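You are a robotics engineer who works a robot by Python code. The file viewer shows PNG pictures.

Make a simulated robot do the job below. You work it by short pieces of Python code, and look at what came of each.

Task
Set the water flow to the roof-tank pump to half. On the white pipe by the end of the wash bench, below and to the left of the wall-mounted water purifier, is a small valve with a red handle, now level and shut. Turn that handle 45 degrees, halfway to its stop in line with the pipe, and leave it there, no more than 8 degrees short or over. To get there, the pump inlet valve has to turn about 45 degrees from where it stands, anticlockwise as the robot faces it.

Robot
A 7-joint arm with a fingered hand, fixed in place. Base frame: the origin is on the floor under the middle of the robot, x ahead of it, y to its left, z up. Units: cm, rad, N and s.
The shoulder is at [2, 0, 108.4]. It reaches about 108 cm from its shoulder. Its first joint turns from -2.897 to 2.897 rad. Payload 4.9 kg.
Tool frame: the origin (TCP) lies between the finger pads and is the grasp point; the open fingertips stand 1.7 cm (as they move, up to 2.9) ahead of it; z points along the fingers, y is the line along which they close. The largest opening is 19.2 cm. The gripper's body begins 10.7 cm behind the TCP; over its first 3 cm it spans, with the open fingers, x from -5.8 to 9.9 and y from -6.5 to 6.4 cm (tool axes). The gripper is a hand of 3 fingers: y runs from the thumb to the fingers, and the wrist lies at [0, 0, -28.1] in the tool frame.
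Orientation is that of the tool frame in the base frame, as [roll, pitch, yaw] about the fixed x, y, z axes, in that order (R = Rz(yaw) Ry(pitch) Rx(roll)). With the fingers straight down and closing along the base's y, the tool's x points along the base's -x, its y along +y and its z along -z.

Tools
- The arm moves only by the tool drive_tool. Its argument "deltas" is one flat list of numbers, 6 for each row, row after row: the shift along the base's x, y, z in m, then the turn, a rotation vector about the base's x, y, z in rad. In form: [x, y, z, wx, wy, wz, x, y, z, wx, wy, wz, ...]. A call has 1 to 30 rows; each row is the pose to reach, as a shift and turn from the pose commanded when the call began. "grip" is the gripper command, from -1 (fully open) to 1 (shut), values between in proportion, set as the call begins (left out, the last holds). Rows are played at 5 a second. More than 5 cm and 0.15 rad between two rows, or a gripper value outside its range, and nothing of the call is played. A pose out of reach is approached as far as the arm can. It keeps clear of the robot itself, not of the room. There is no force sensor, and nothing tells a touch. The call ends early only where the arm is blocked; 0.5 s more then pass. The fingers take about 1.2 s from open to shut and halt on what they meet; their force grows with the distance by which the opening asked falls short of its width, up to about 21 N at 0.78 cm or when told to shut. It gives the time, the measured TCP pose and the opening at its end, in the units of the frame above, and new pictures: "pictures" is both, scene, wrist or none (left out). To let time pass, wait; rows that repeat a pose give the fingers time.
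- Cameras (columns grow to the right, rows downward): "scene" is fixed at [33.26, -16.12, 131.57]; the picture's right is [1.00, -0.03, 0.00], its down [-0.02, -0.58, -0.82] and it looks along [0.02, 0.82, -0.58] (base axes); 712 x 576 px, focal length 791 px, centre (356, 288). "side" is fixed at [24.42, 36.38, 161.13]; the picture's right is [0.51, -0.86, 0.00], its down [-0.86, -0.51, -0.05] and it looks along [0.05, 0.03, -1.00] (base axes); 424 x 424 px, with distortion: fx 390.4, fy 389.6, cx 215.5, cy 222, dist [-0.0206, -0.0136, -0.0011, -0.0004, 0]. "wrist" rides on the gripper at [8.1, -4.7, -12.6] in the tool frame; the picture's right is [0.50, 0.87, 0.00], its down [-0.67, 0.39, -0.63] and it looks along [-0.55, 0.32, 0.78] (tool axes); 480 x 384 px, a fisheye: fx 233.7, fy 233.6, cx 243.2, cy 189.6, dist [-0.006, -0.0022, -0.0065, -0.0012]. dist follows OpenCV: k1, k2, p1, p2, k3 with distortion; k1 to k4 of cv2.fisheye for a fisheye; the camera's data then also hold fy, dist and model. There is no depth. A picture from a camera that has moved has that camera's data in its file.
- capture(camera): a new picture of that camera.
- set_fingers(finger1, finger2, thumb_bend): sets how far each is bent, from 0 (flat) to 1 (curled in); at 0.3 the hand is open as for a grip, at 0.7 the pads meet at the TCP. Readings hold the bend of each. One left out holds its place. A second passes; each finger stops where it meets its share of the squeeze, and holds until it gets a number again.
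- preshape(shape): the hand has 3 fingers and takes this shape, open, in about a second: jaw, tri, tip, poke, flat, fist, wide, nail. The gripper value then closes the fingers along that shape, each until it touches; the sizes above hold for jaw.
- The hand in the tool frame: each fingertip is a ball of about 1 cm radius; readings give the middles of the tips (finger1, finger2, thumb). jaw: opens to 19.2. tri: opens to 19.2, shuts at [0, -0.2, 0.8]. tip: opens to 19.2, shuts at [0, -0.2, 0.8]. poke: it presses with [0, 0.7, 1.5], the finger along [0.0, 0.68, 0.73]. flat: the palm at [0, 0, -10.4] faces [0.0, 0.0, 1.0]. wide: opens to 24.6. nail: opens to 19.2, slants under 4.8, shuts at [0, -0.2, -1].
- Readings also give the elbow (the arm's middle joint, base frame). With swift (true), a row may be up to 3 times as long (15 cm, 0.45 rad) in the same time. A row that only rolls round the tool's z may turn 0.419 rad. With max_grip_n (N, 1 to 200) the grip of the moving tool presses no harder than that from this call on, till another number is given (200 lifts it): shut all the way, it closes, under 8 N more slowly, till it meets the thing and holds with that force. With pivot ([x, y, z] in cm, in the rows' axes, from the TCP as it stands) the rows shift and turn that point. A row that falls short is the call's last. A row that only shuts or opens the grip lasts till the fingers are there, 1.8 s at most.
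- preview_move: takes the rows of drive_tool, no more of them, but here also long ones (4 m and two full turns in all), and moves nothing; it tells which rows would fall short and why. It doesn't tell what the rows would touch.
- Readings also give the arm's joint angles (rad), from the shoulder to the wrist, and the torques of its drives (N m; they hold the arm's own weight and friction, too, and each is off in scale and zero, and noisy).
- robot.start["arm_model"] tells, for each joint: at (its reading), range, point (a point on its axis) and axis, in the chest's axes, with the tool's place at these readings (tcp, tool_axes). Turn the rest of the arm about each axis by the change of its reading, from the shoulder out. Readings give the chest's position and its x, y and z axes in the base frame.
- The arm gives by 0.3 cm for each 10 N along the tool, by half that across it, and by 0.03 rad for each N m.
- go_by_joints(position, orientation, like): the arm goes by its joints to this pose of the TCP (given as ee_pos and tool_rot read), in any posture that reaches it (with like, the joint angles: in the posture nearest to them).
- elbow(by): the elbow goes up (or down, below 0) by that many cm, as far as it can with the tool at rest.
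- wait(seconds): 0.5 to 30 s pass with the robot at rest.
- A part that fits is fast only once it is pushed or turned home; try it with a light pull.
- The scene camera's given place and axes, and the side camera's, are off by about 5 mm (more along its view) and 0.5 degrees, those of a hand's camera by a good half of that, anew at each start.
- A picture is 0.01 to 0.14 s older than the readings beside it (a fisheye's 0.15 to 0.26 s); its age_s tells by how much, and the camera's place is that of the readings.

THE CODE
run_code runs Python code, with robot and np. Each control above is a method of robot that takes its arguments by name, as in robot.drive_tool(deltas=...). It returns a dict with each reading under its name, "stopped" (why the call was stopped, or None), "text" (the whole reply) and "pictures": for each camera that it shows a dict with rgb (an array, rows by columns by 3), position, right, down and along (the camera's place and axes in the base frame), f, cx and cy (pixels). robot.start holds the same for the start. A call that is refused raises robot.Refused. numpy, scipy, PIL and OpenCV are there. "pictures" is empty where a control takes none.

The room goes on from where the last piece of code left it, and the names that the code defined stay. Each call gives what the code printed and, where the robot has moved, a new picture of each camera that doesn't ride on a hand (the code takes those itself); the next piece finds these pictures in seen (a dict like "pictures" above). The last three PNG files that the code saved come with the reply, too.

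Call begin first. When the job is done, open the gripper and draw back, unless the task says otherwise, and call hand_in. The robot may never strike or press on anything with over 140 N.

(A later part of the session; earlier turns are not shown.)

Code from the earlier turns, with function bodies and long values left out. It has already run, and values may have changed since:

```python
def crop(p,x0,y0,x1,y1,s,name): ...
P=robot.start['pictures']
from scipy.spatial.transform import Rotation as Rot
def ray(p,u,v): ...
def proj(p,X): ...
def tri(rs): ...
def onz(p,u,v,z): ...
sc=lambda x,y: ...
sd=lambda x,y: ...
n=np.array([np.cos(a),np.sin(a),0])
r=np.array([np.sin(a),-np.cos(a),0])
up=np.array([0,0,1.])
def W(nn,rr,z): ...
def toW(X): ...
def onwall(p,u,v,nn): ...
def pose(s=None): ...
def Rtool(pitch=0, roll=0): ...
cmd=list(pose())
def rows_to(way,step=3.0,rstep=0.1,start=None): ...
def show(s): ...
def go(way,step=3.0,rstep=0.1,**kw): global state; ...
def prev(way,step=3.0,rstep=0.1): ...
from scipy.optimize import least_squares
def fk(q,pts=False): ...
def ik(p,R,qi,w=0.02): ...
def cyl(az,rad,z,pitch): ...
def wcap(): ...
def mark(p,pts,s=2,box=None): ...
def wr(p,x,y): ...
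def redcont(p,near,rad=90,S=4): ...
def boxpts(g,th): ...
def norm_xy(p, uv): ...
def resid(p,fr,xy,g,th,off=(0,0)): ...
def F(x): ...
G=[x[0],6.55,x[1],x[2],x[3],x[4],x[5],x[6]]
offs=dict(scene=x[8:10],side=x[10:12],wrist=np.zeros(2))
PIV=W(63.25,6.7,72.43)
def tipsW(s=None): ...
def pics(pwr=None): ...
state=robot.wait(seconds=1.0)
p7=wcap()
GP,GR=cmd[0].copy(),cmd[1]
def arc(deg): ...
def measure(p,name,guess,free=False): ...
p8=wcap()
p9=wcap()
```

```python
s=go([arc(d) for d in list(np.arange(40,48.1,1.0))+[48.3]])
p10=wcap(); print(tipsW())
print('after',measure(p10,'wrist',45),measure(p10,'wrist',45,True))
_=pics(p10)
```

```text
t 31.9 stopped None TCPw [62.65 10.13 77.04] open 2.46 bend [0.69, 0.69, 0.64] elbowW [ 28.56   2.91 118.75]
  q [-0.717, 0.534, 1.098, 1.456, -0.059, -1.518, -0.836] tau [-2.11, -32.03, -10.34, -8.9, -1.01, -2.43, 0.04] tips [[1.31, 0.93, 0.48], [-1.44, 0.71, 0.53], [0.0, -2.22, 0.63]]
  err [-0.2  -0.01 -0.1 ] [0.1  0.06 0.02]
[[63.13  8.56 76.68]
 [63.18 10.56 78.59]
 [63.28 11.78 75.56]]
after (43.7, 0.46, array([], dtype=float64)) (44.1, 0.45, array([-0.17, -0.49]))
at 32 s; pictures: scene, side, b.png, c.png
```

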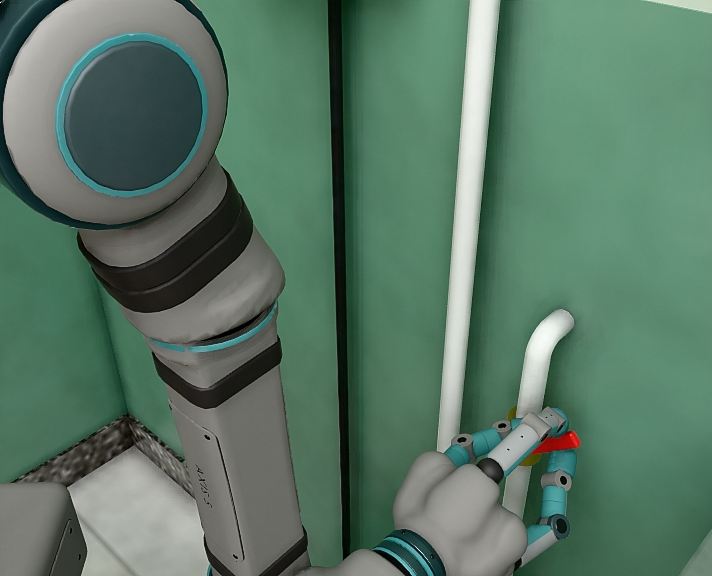

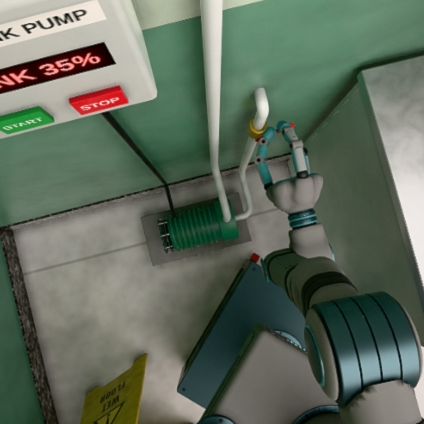

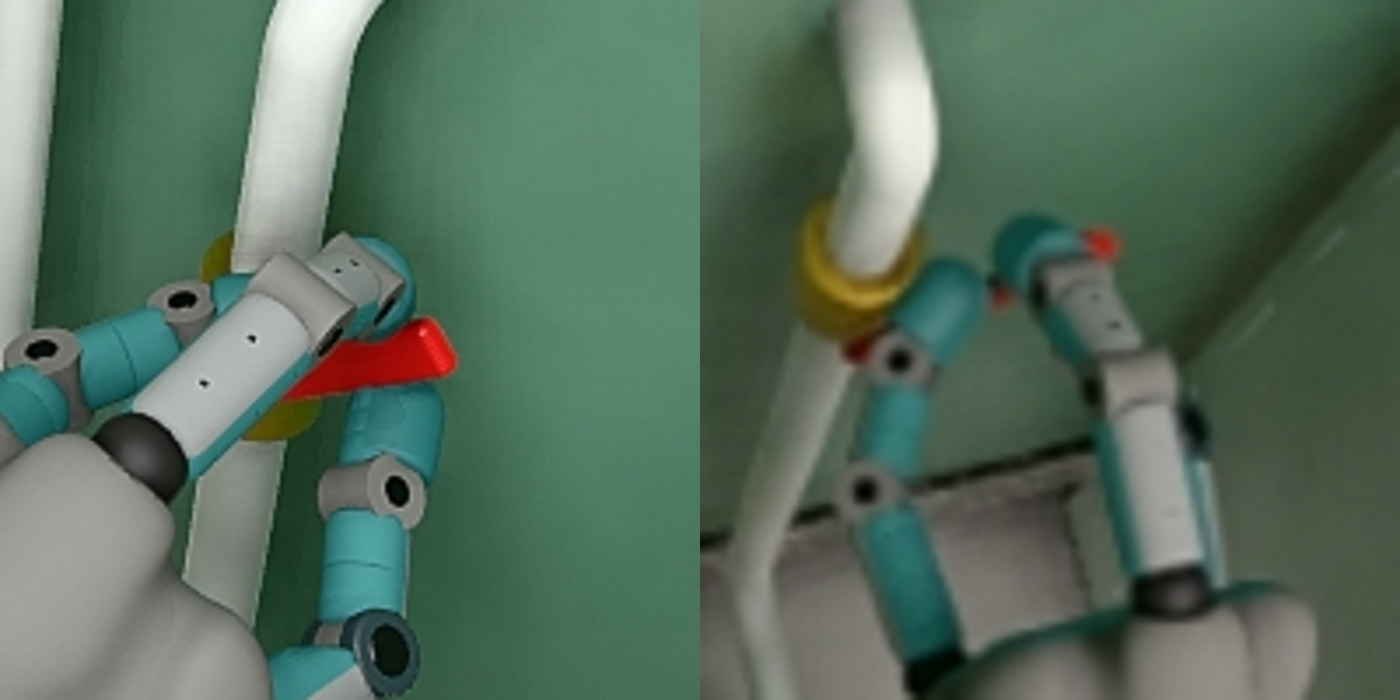

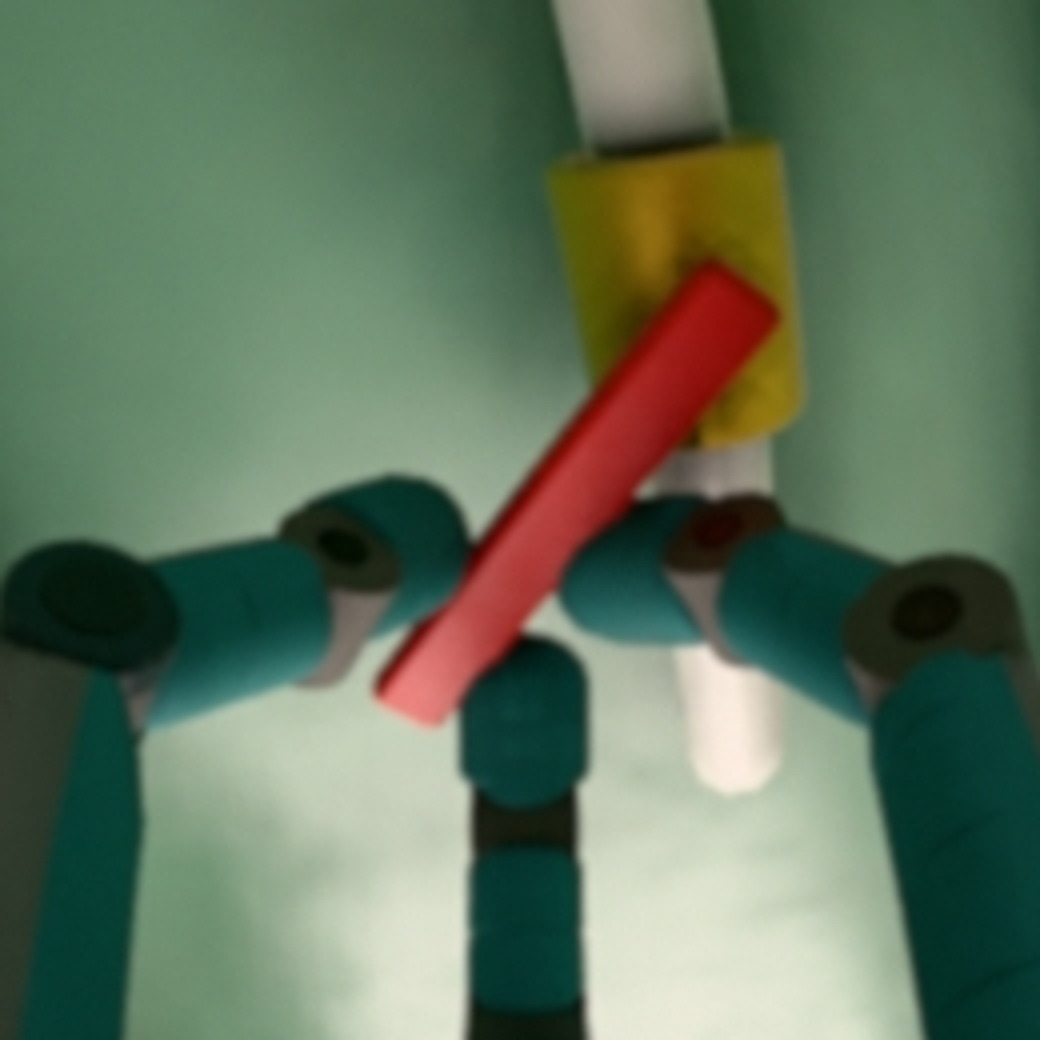

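```python
s=go([arc(49.0),arc(49.0),arc(48),arc(47)])
s=go([arc(47)],grip=0.55)
state=robot.wait(seconds=0.6); show(state)
p11=wcap(); print(tipsW())
print('after',measure(p11,'wrist',45),measure(p11,'wrist',45,True))
_=pics(p11)
```

```text
t 33.5 stopped None TCPw [62.67 10.13 77.09] open 2.5 bend [0.69, 0.69, 0.64] elbowW [ 28.51   3.12 118.67]
  q [-0.719, 0.538, 1.1, 1.452, -0.059, -1.524, -0.815] tau [-0.6, -30.16, -9.41, -7.97, -0.29, -1.66, 0.15] tips [[1.31, 0.93, 0.48], [-1.4, 0.79, 0.47], [0.0, -2.22, 0.63]]
  err [-0.18 -0.1   0.03] [ 0.27 -0.17 -0.09]
t 34.6 stopped None TCPw [62.86 10.32 76.98] open 4.45 bend [0.61, 0.61, 0.6] elbowW [ 28.34   3.13 118.55]
  q [-0.717, 0.539, 1.1, 1.449, -0.061, -1.522, -0.817] tau [-0.22, -30.28, -8.81, -6.08, -0.23, -2.1, 0.17] tips [[2.66, 1.49, 0.68], [-2.73, 1.5, 0.69], [-0.03, -3.05, 0.72]]
  err [ 0.01  0.08 -0.08] [ 0.23 -0.21  0.03]
t 35.2 stopped None TCPw [62.84 10.33 76.97] open 4.42 bend [0.61, 0.61, 0.6] elbowW [ 28.34   3.13 118.55]
  q [-0.717, 0.539, 1.1, 1.449, -0.061, -1.522, -0.817] tau [-0.38, -30.4, -9.03, -6.43, -0.24, -2.07, 0.13] tips [[2.7, 1.61, 0.77], [-2.73, 1.5, 0.69], [-0.03, -3.05, 0.72]]
[[63.62  7.31 76.1 ]
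 [63.52 11.1  79.99]
 [63.58 12.58 74.92]]
after (46.0, 1.23, array([], dtype=float64)) (44.7, 0.34, array([1.27, 1.9 ]))
at 36 s; pictures: scene, side, b.png, c.png
```

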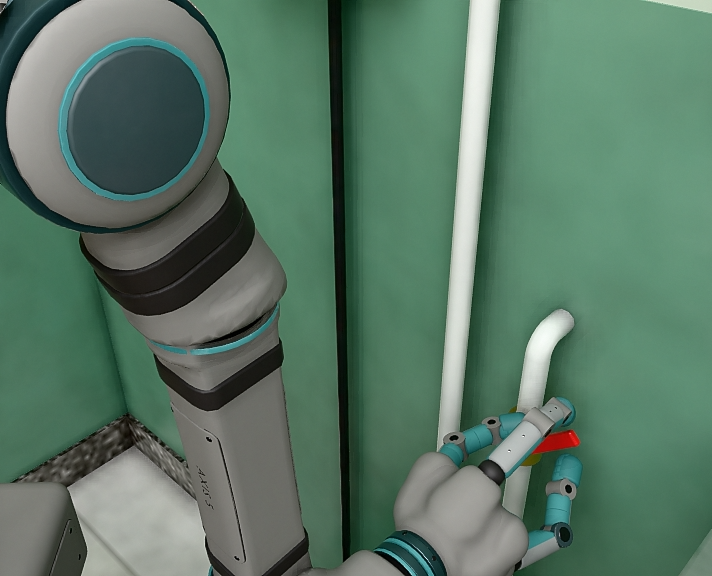

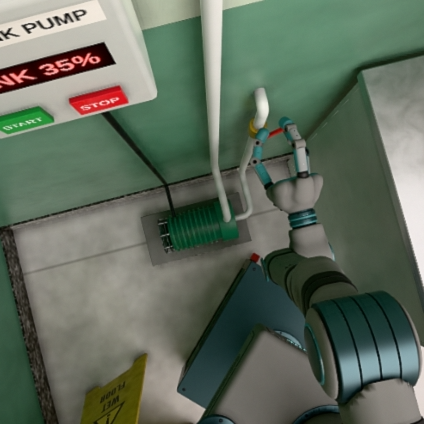

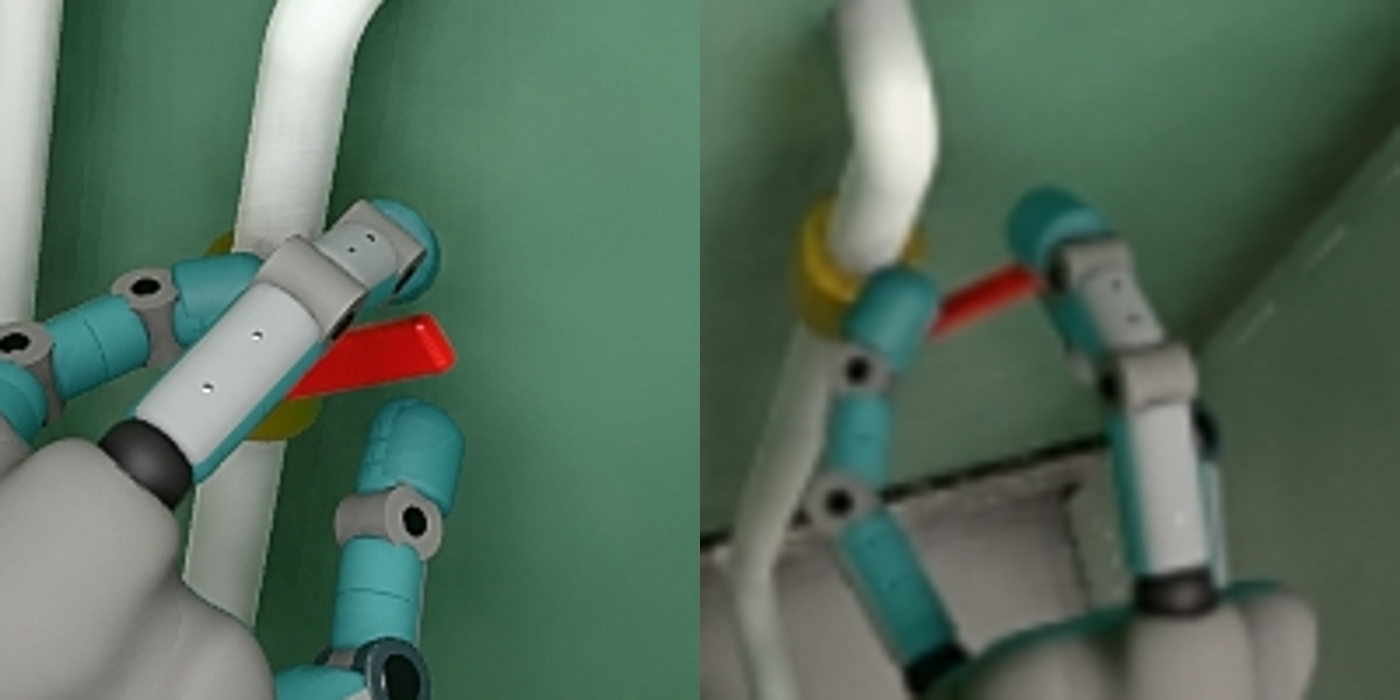

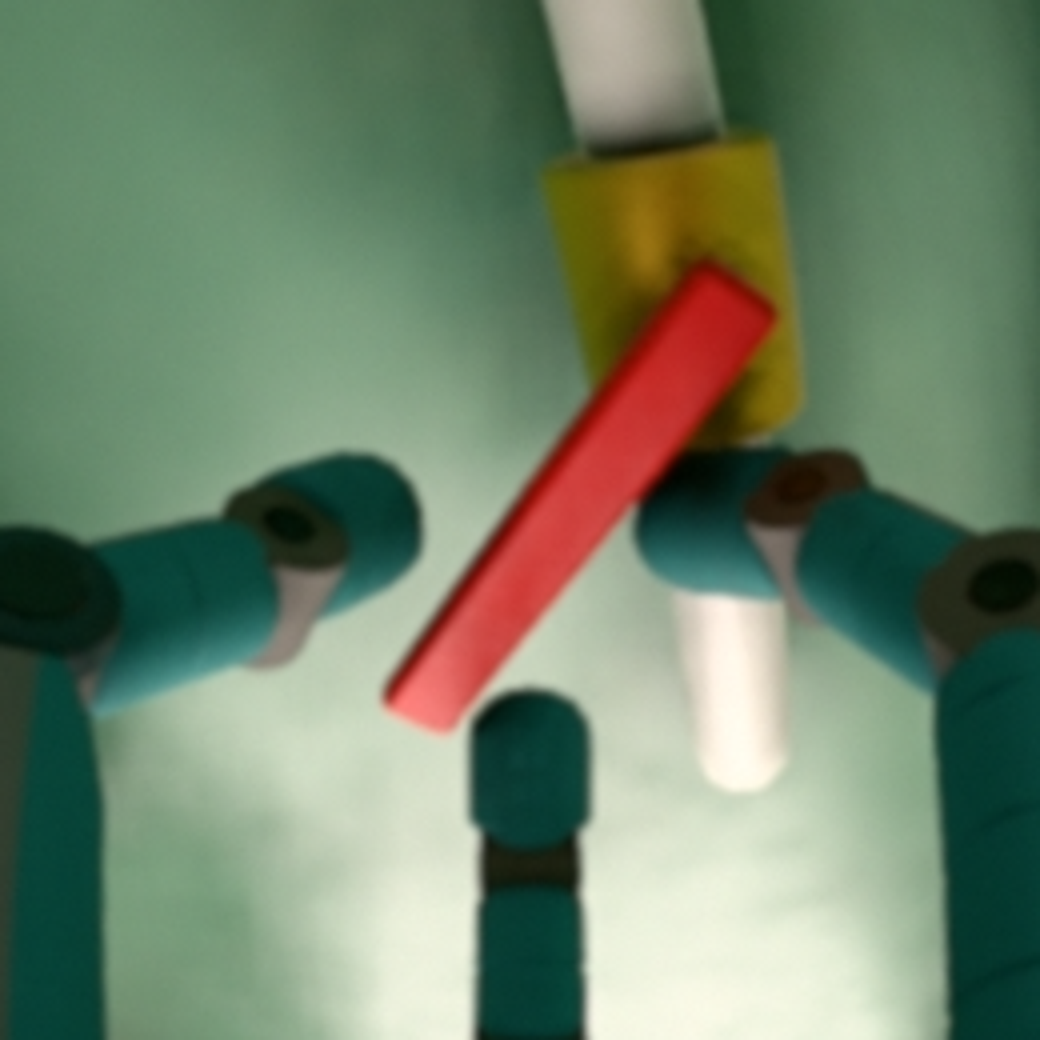

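```python
p0,R0=cmd
s=go([(p0-3*n,R0),(p0-7*n,R0)],0.7,.06)
way=[(W(54,8.5,76),Rtool(15,10)),(W(52,8.3,76),Rtool(30,0))]
prev(way,2,.08)
s=go(way,2,.08)
s=go([tuple(cmd)],grip=-1.0,max_grip_n=200)
state=robot.wait(seconds=3); show(state); print(tipsW())
p12=wcap(); c,d=pics(p12)
for nm,p in (('wrist',p12),('scene',c),('side',d)):
    print(nm,measure(p,nm,40),measure(p,nm,40,True))
for nm in ('scene','side'): print('start',nm,measure(P[nm],nm,3),measure(P[nm],nm,3,True))
```

```text
t 38.3 stopped None TCPw [55.69 10.18 76.98] open 4.42 bend [0.61, 0.61, 0.6] elbowW [ 27.2    3.32 119.27]
  q [-0.705, 0.466, 1.18, 1.58, -0.072, -1.658, -0.826] tau [-0.21, -25.82, -7.52, -4.54, -0.14, -2.19, 0.19] tips [[2.7, 1.61, 0.77], [-2.73, 1.5, 0.69], [-0.03, -3.05, 0.72]]
  err [-0.16 -0.06 -0.08] [ 0.23 -0.21  0.03]
13
every row is in reach
fingertips at the last pose, as now bent (base frame): [[41.9, 33.5, 77.0], [45.6, 29.5, 77.0], [42.1, 29.9, 73.0]]
t 41.4 stopped None TCPw [51.88  8.28 76.08] open 4.42 bend [0.61, 0.61, 0.6] elbowW [ 21.48   1.31 131.89]
  q [-0.782, 0.12, 0.927, 2.04, 0.009, -0.997, -0.005] tau [-0.3, -22.67, -8.65, -5.79, -0.16, -1.7, 0.17] tips [[2.7, 1.61, 0.77], [-2.72, 1.59, 0.66], [-0.03, -3.05, 0.72]]
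  err [-0.12 -0.02  0.08] [-0.07 -0.26 -0.13]
t 42.9 stopped None TCPw [51.89  8.29 76.05] open 19.22 bend [0.3, 0.3, 0.3] elbowW [ 21.36   1.27 131.79]
  q [-0.78, 0.122, 0.929, 2.039, 0.007, -0.998, -0.007] tau [-0.48, -22.21, -8.34, -5.94, -0.27, -1.78, 0.2] tips [[9.21, 5.27, 0.87], [-9.17, 5.31, 0.8], [0.05, -10.62, 0.91]]
  err [-0.11 -0.01  0.05] [-0.15 -0.34 -0.13]
t 45.9 stopped None TCPw [51.89  8.29 76.05] open 19.22 bend [0.3, 0.3, 0.3] elbowW [ 21.36   1.27 131.79]
  q [-0.78, 0.122, 0.929, 2.039, 0.007, -0.998, -0.007] tau [-0.46, -22.09, -8.43, -5.95, -0.2, -1.75, 0.18] tips [[9.21, 5.27, 0.87], [-9.17, 5.31, 0.8], [0.05, -10.62, 0.91]]
[[55.29 -0.93 80.13]
 [55.21 17.44 80.31]
 [47.39  8.29 66.39]]
wrist (43.9, 0.23, array([], dtype=float64)) (44.0, 0.19, array([-0.36, -2.06]))
scene (44.8, 0.2, array([], dtype=float64)) (44.2, 0.19, array([-0.11, -0.59]))
side (44.3, 0.12, array([], dtype=float64)) (42.8, 0.09, array([-0.27, -0.11]))
start scene (-0.3, 0.11, array([], dtype=float64)) (-0.4, 0.12, array([ 0.13, -0.04]))
start side (-0.8, 0.07, array([], dtype=float64)) (-2.4, 0.08, array([ 0.14, -0.19]))
at 46 s; pictures: scene, side, b.png, c.png
```

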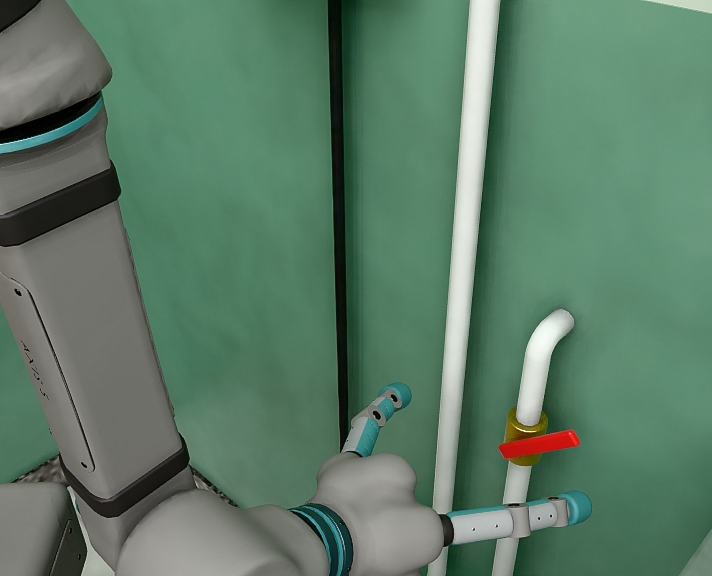

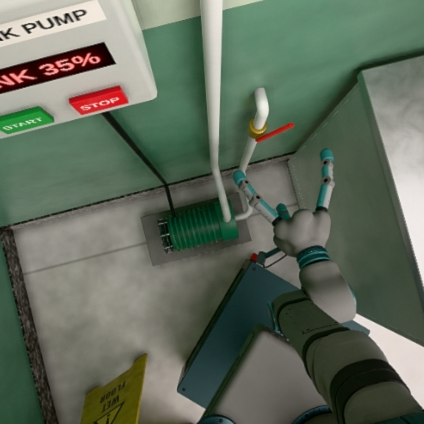

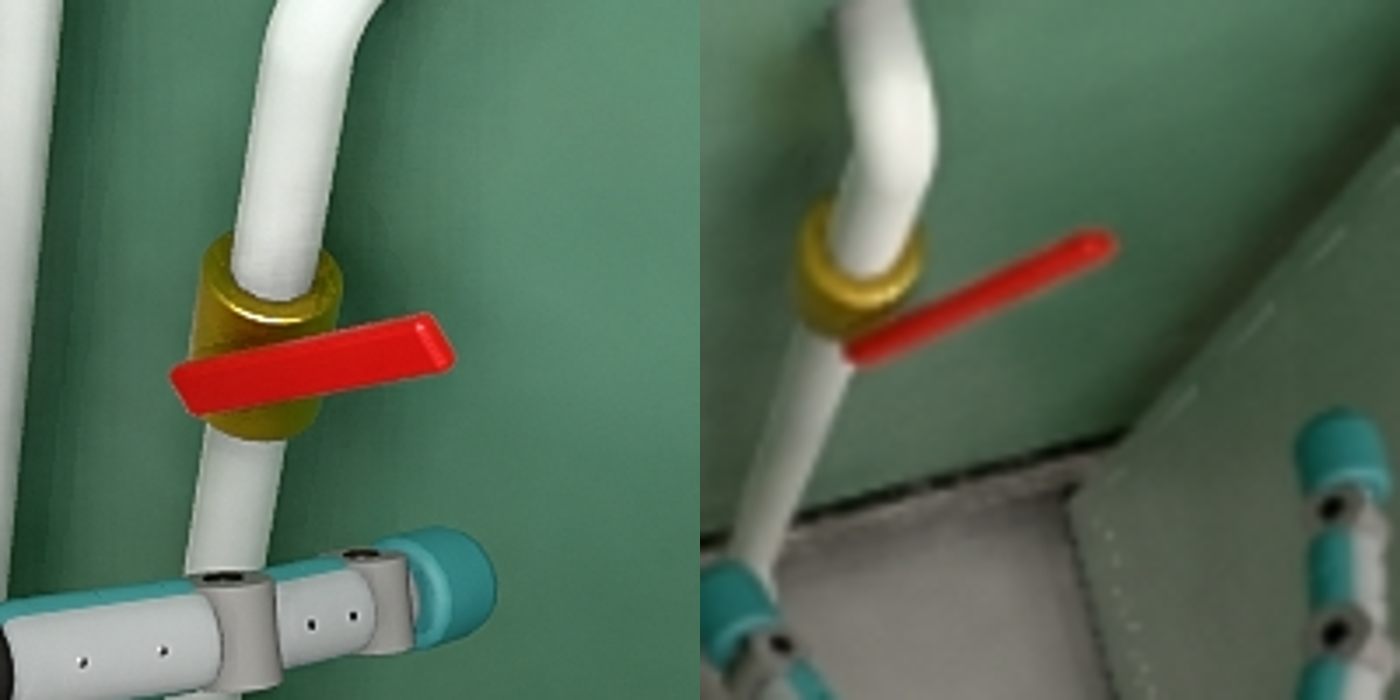

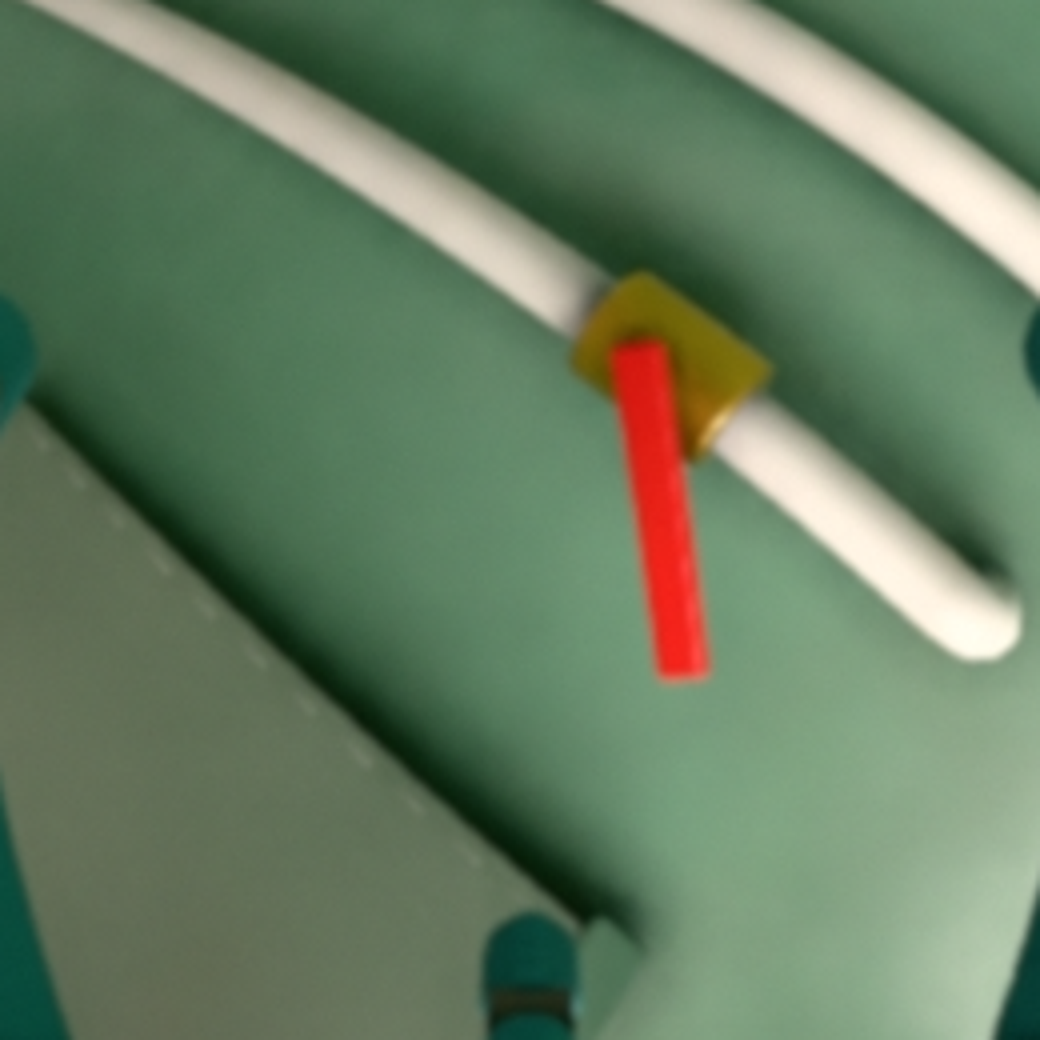

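```python
way=[(W(47,8.3,73),Rtool(38,0))]
rows=rows_to(way,1.5,.05)
t=robot.preview_move(deltas=[float(x) for rr in rows for x in rr])['text']; print(t)
if 'every row is in reach' in t:
    s=go(way,1.5,.05)
state=robot.wait(seconds=3); print(tipsW())
p13=wcap(); c,d=pics(p13)
for nm,p in (('wrist',p13),('scene',c),('side',d)):
    print(nm,measure(p,nm,40),measure(p,nm,40,True))
```

```text
would fall short: row 3, 4 (row 3: the arm would meet the robot's body; short by 0.9 cm and 0.017 rad; another posture of the arm reaches the last pose)
fingertips at the last pose, as now bent (base frame): [[35.5, 36.3, 76.7], [48.4, 23.2, 76.7], [35.0, 22.9, 64.2]]
[[55.29 -0.93 80.13]
 [55.21 17.44 80.31]
 [47.39  8.29 66.39]]
wrist (44.0, 0.22, array([], dtype=float64)) (44.1, 0.19, array([-0.32, -2.12]))
scene (44.8, 0.2, array([], dtype=float64)) (44.2, 0.18, array([-0.11, -0.57]))
side (44.3, 0.12, array([], dtype=float64)) (42.8, 0.09, array([-0.19, -0.14]))
at 50 s; pictures: scene, side, b.png, c.png
```

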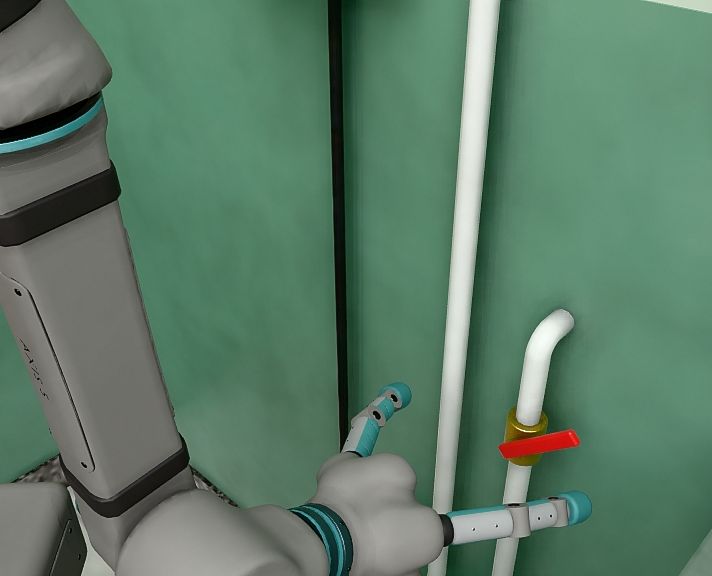

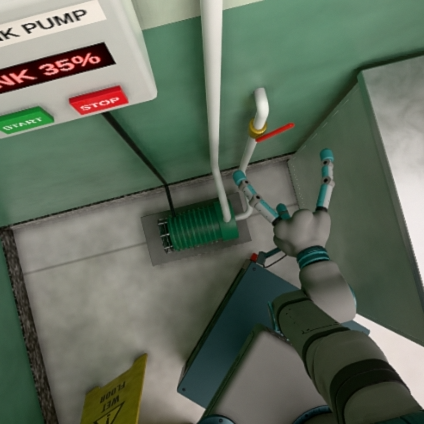

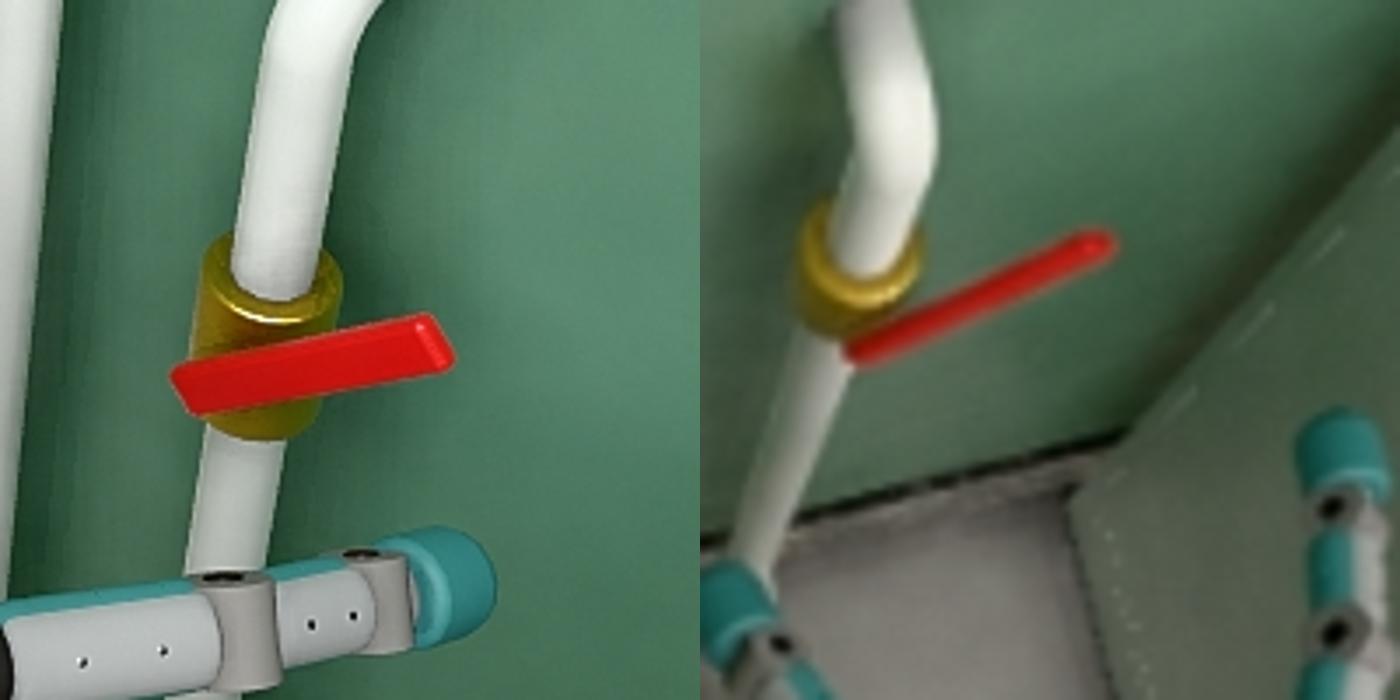

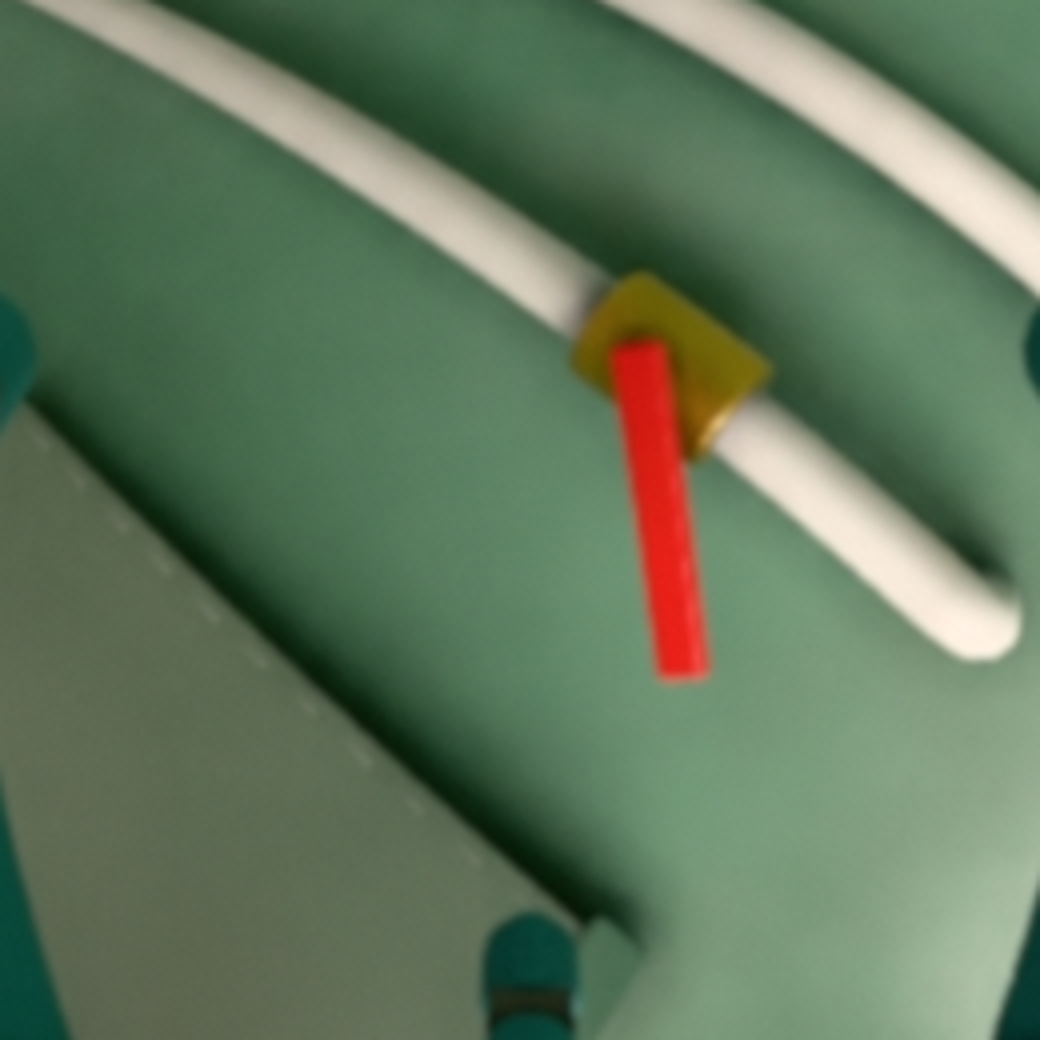

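```python
way=[(W(46,8.3,72),Rtool(55,0))]
rows=rows_to(way,1.5,.05)
t=robot.preview_move(deltas=[float(x) for rr in rows for x in rr])['text']; print(t)
if 'every row is in reach' in t:
    s=go(way,1.5,.05)
state=robot.wait(seconds=1); print(tipsW())
c,d=pics()
for nm,p in (('scene',c),('side',d)):
    print(nm,measure(p,nm,40))
```

```text
every row is in reach
fingertips at the last pose, as now bent (base frame): [[35.5, 36.2, 74.4], [48.4, 23.1, 74.4], [32.6, 20.5, 65.3]]
t 52.1 stopped None TCPw [45.84  8.31 72.04] open 19.22 bend [0.3, 0.3, 0.3] elbowW [ 18.4    1.56 135.63]
  q [-0.777, 0.061, 0.768, 2.138, 0.003, -0.44, -0.003] tau [-0.37, -20.87, -8.66, -7.72, -0.29, -1.16, 0.15] tips [[9.21, 5.27, 0.87], [-9.17, 5.31, 0.8], [0.05, -10.62, 0.91]]
  err [-0.16  0.01  0.04] [ 0.03 -0.27 -0.07]
[[50.68 -0.9  74.34]
 [50.65 17.48 74.48]
 [37.71  8.27 65.17]]
scene (44.8, 0.21, array([], dtype=float64))
side (44.4, 0.12, array([], dtype=float64))
at 53 s; pictures: scene, side, b.png
```

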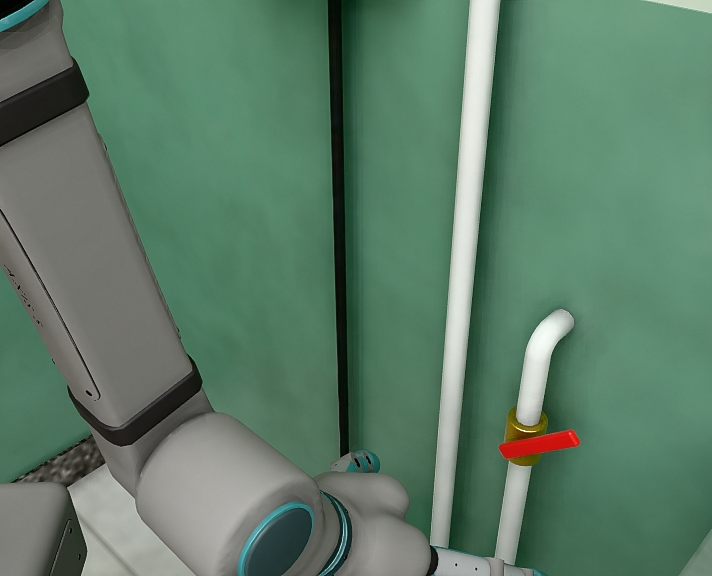

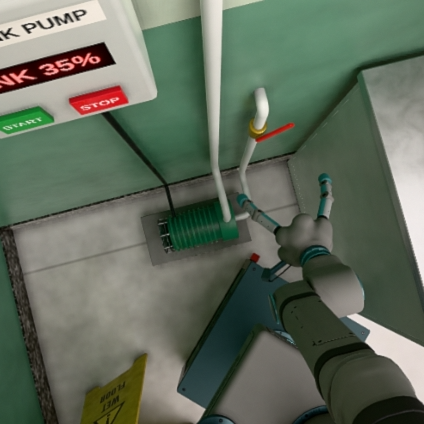

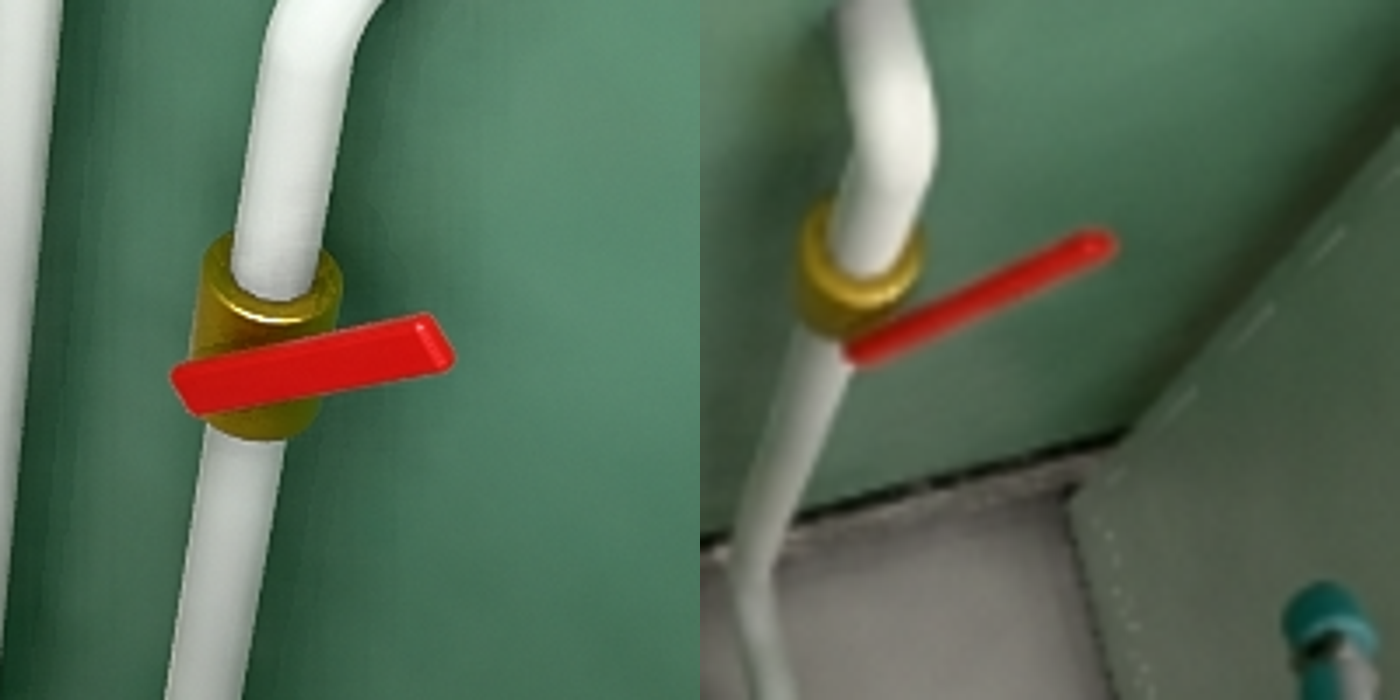

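Request:
hand_in()

```text
Handed in.
```

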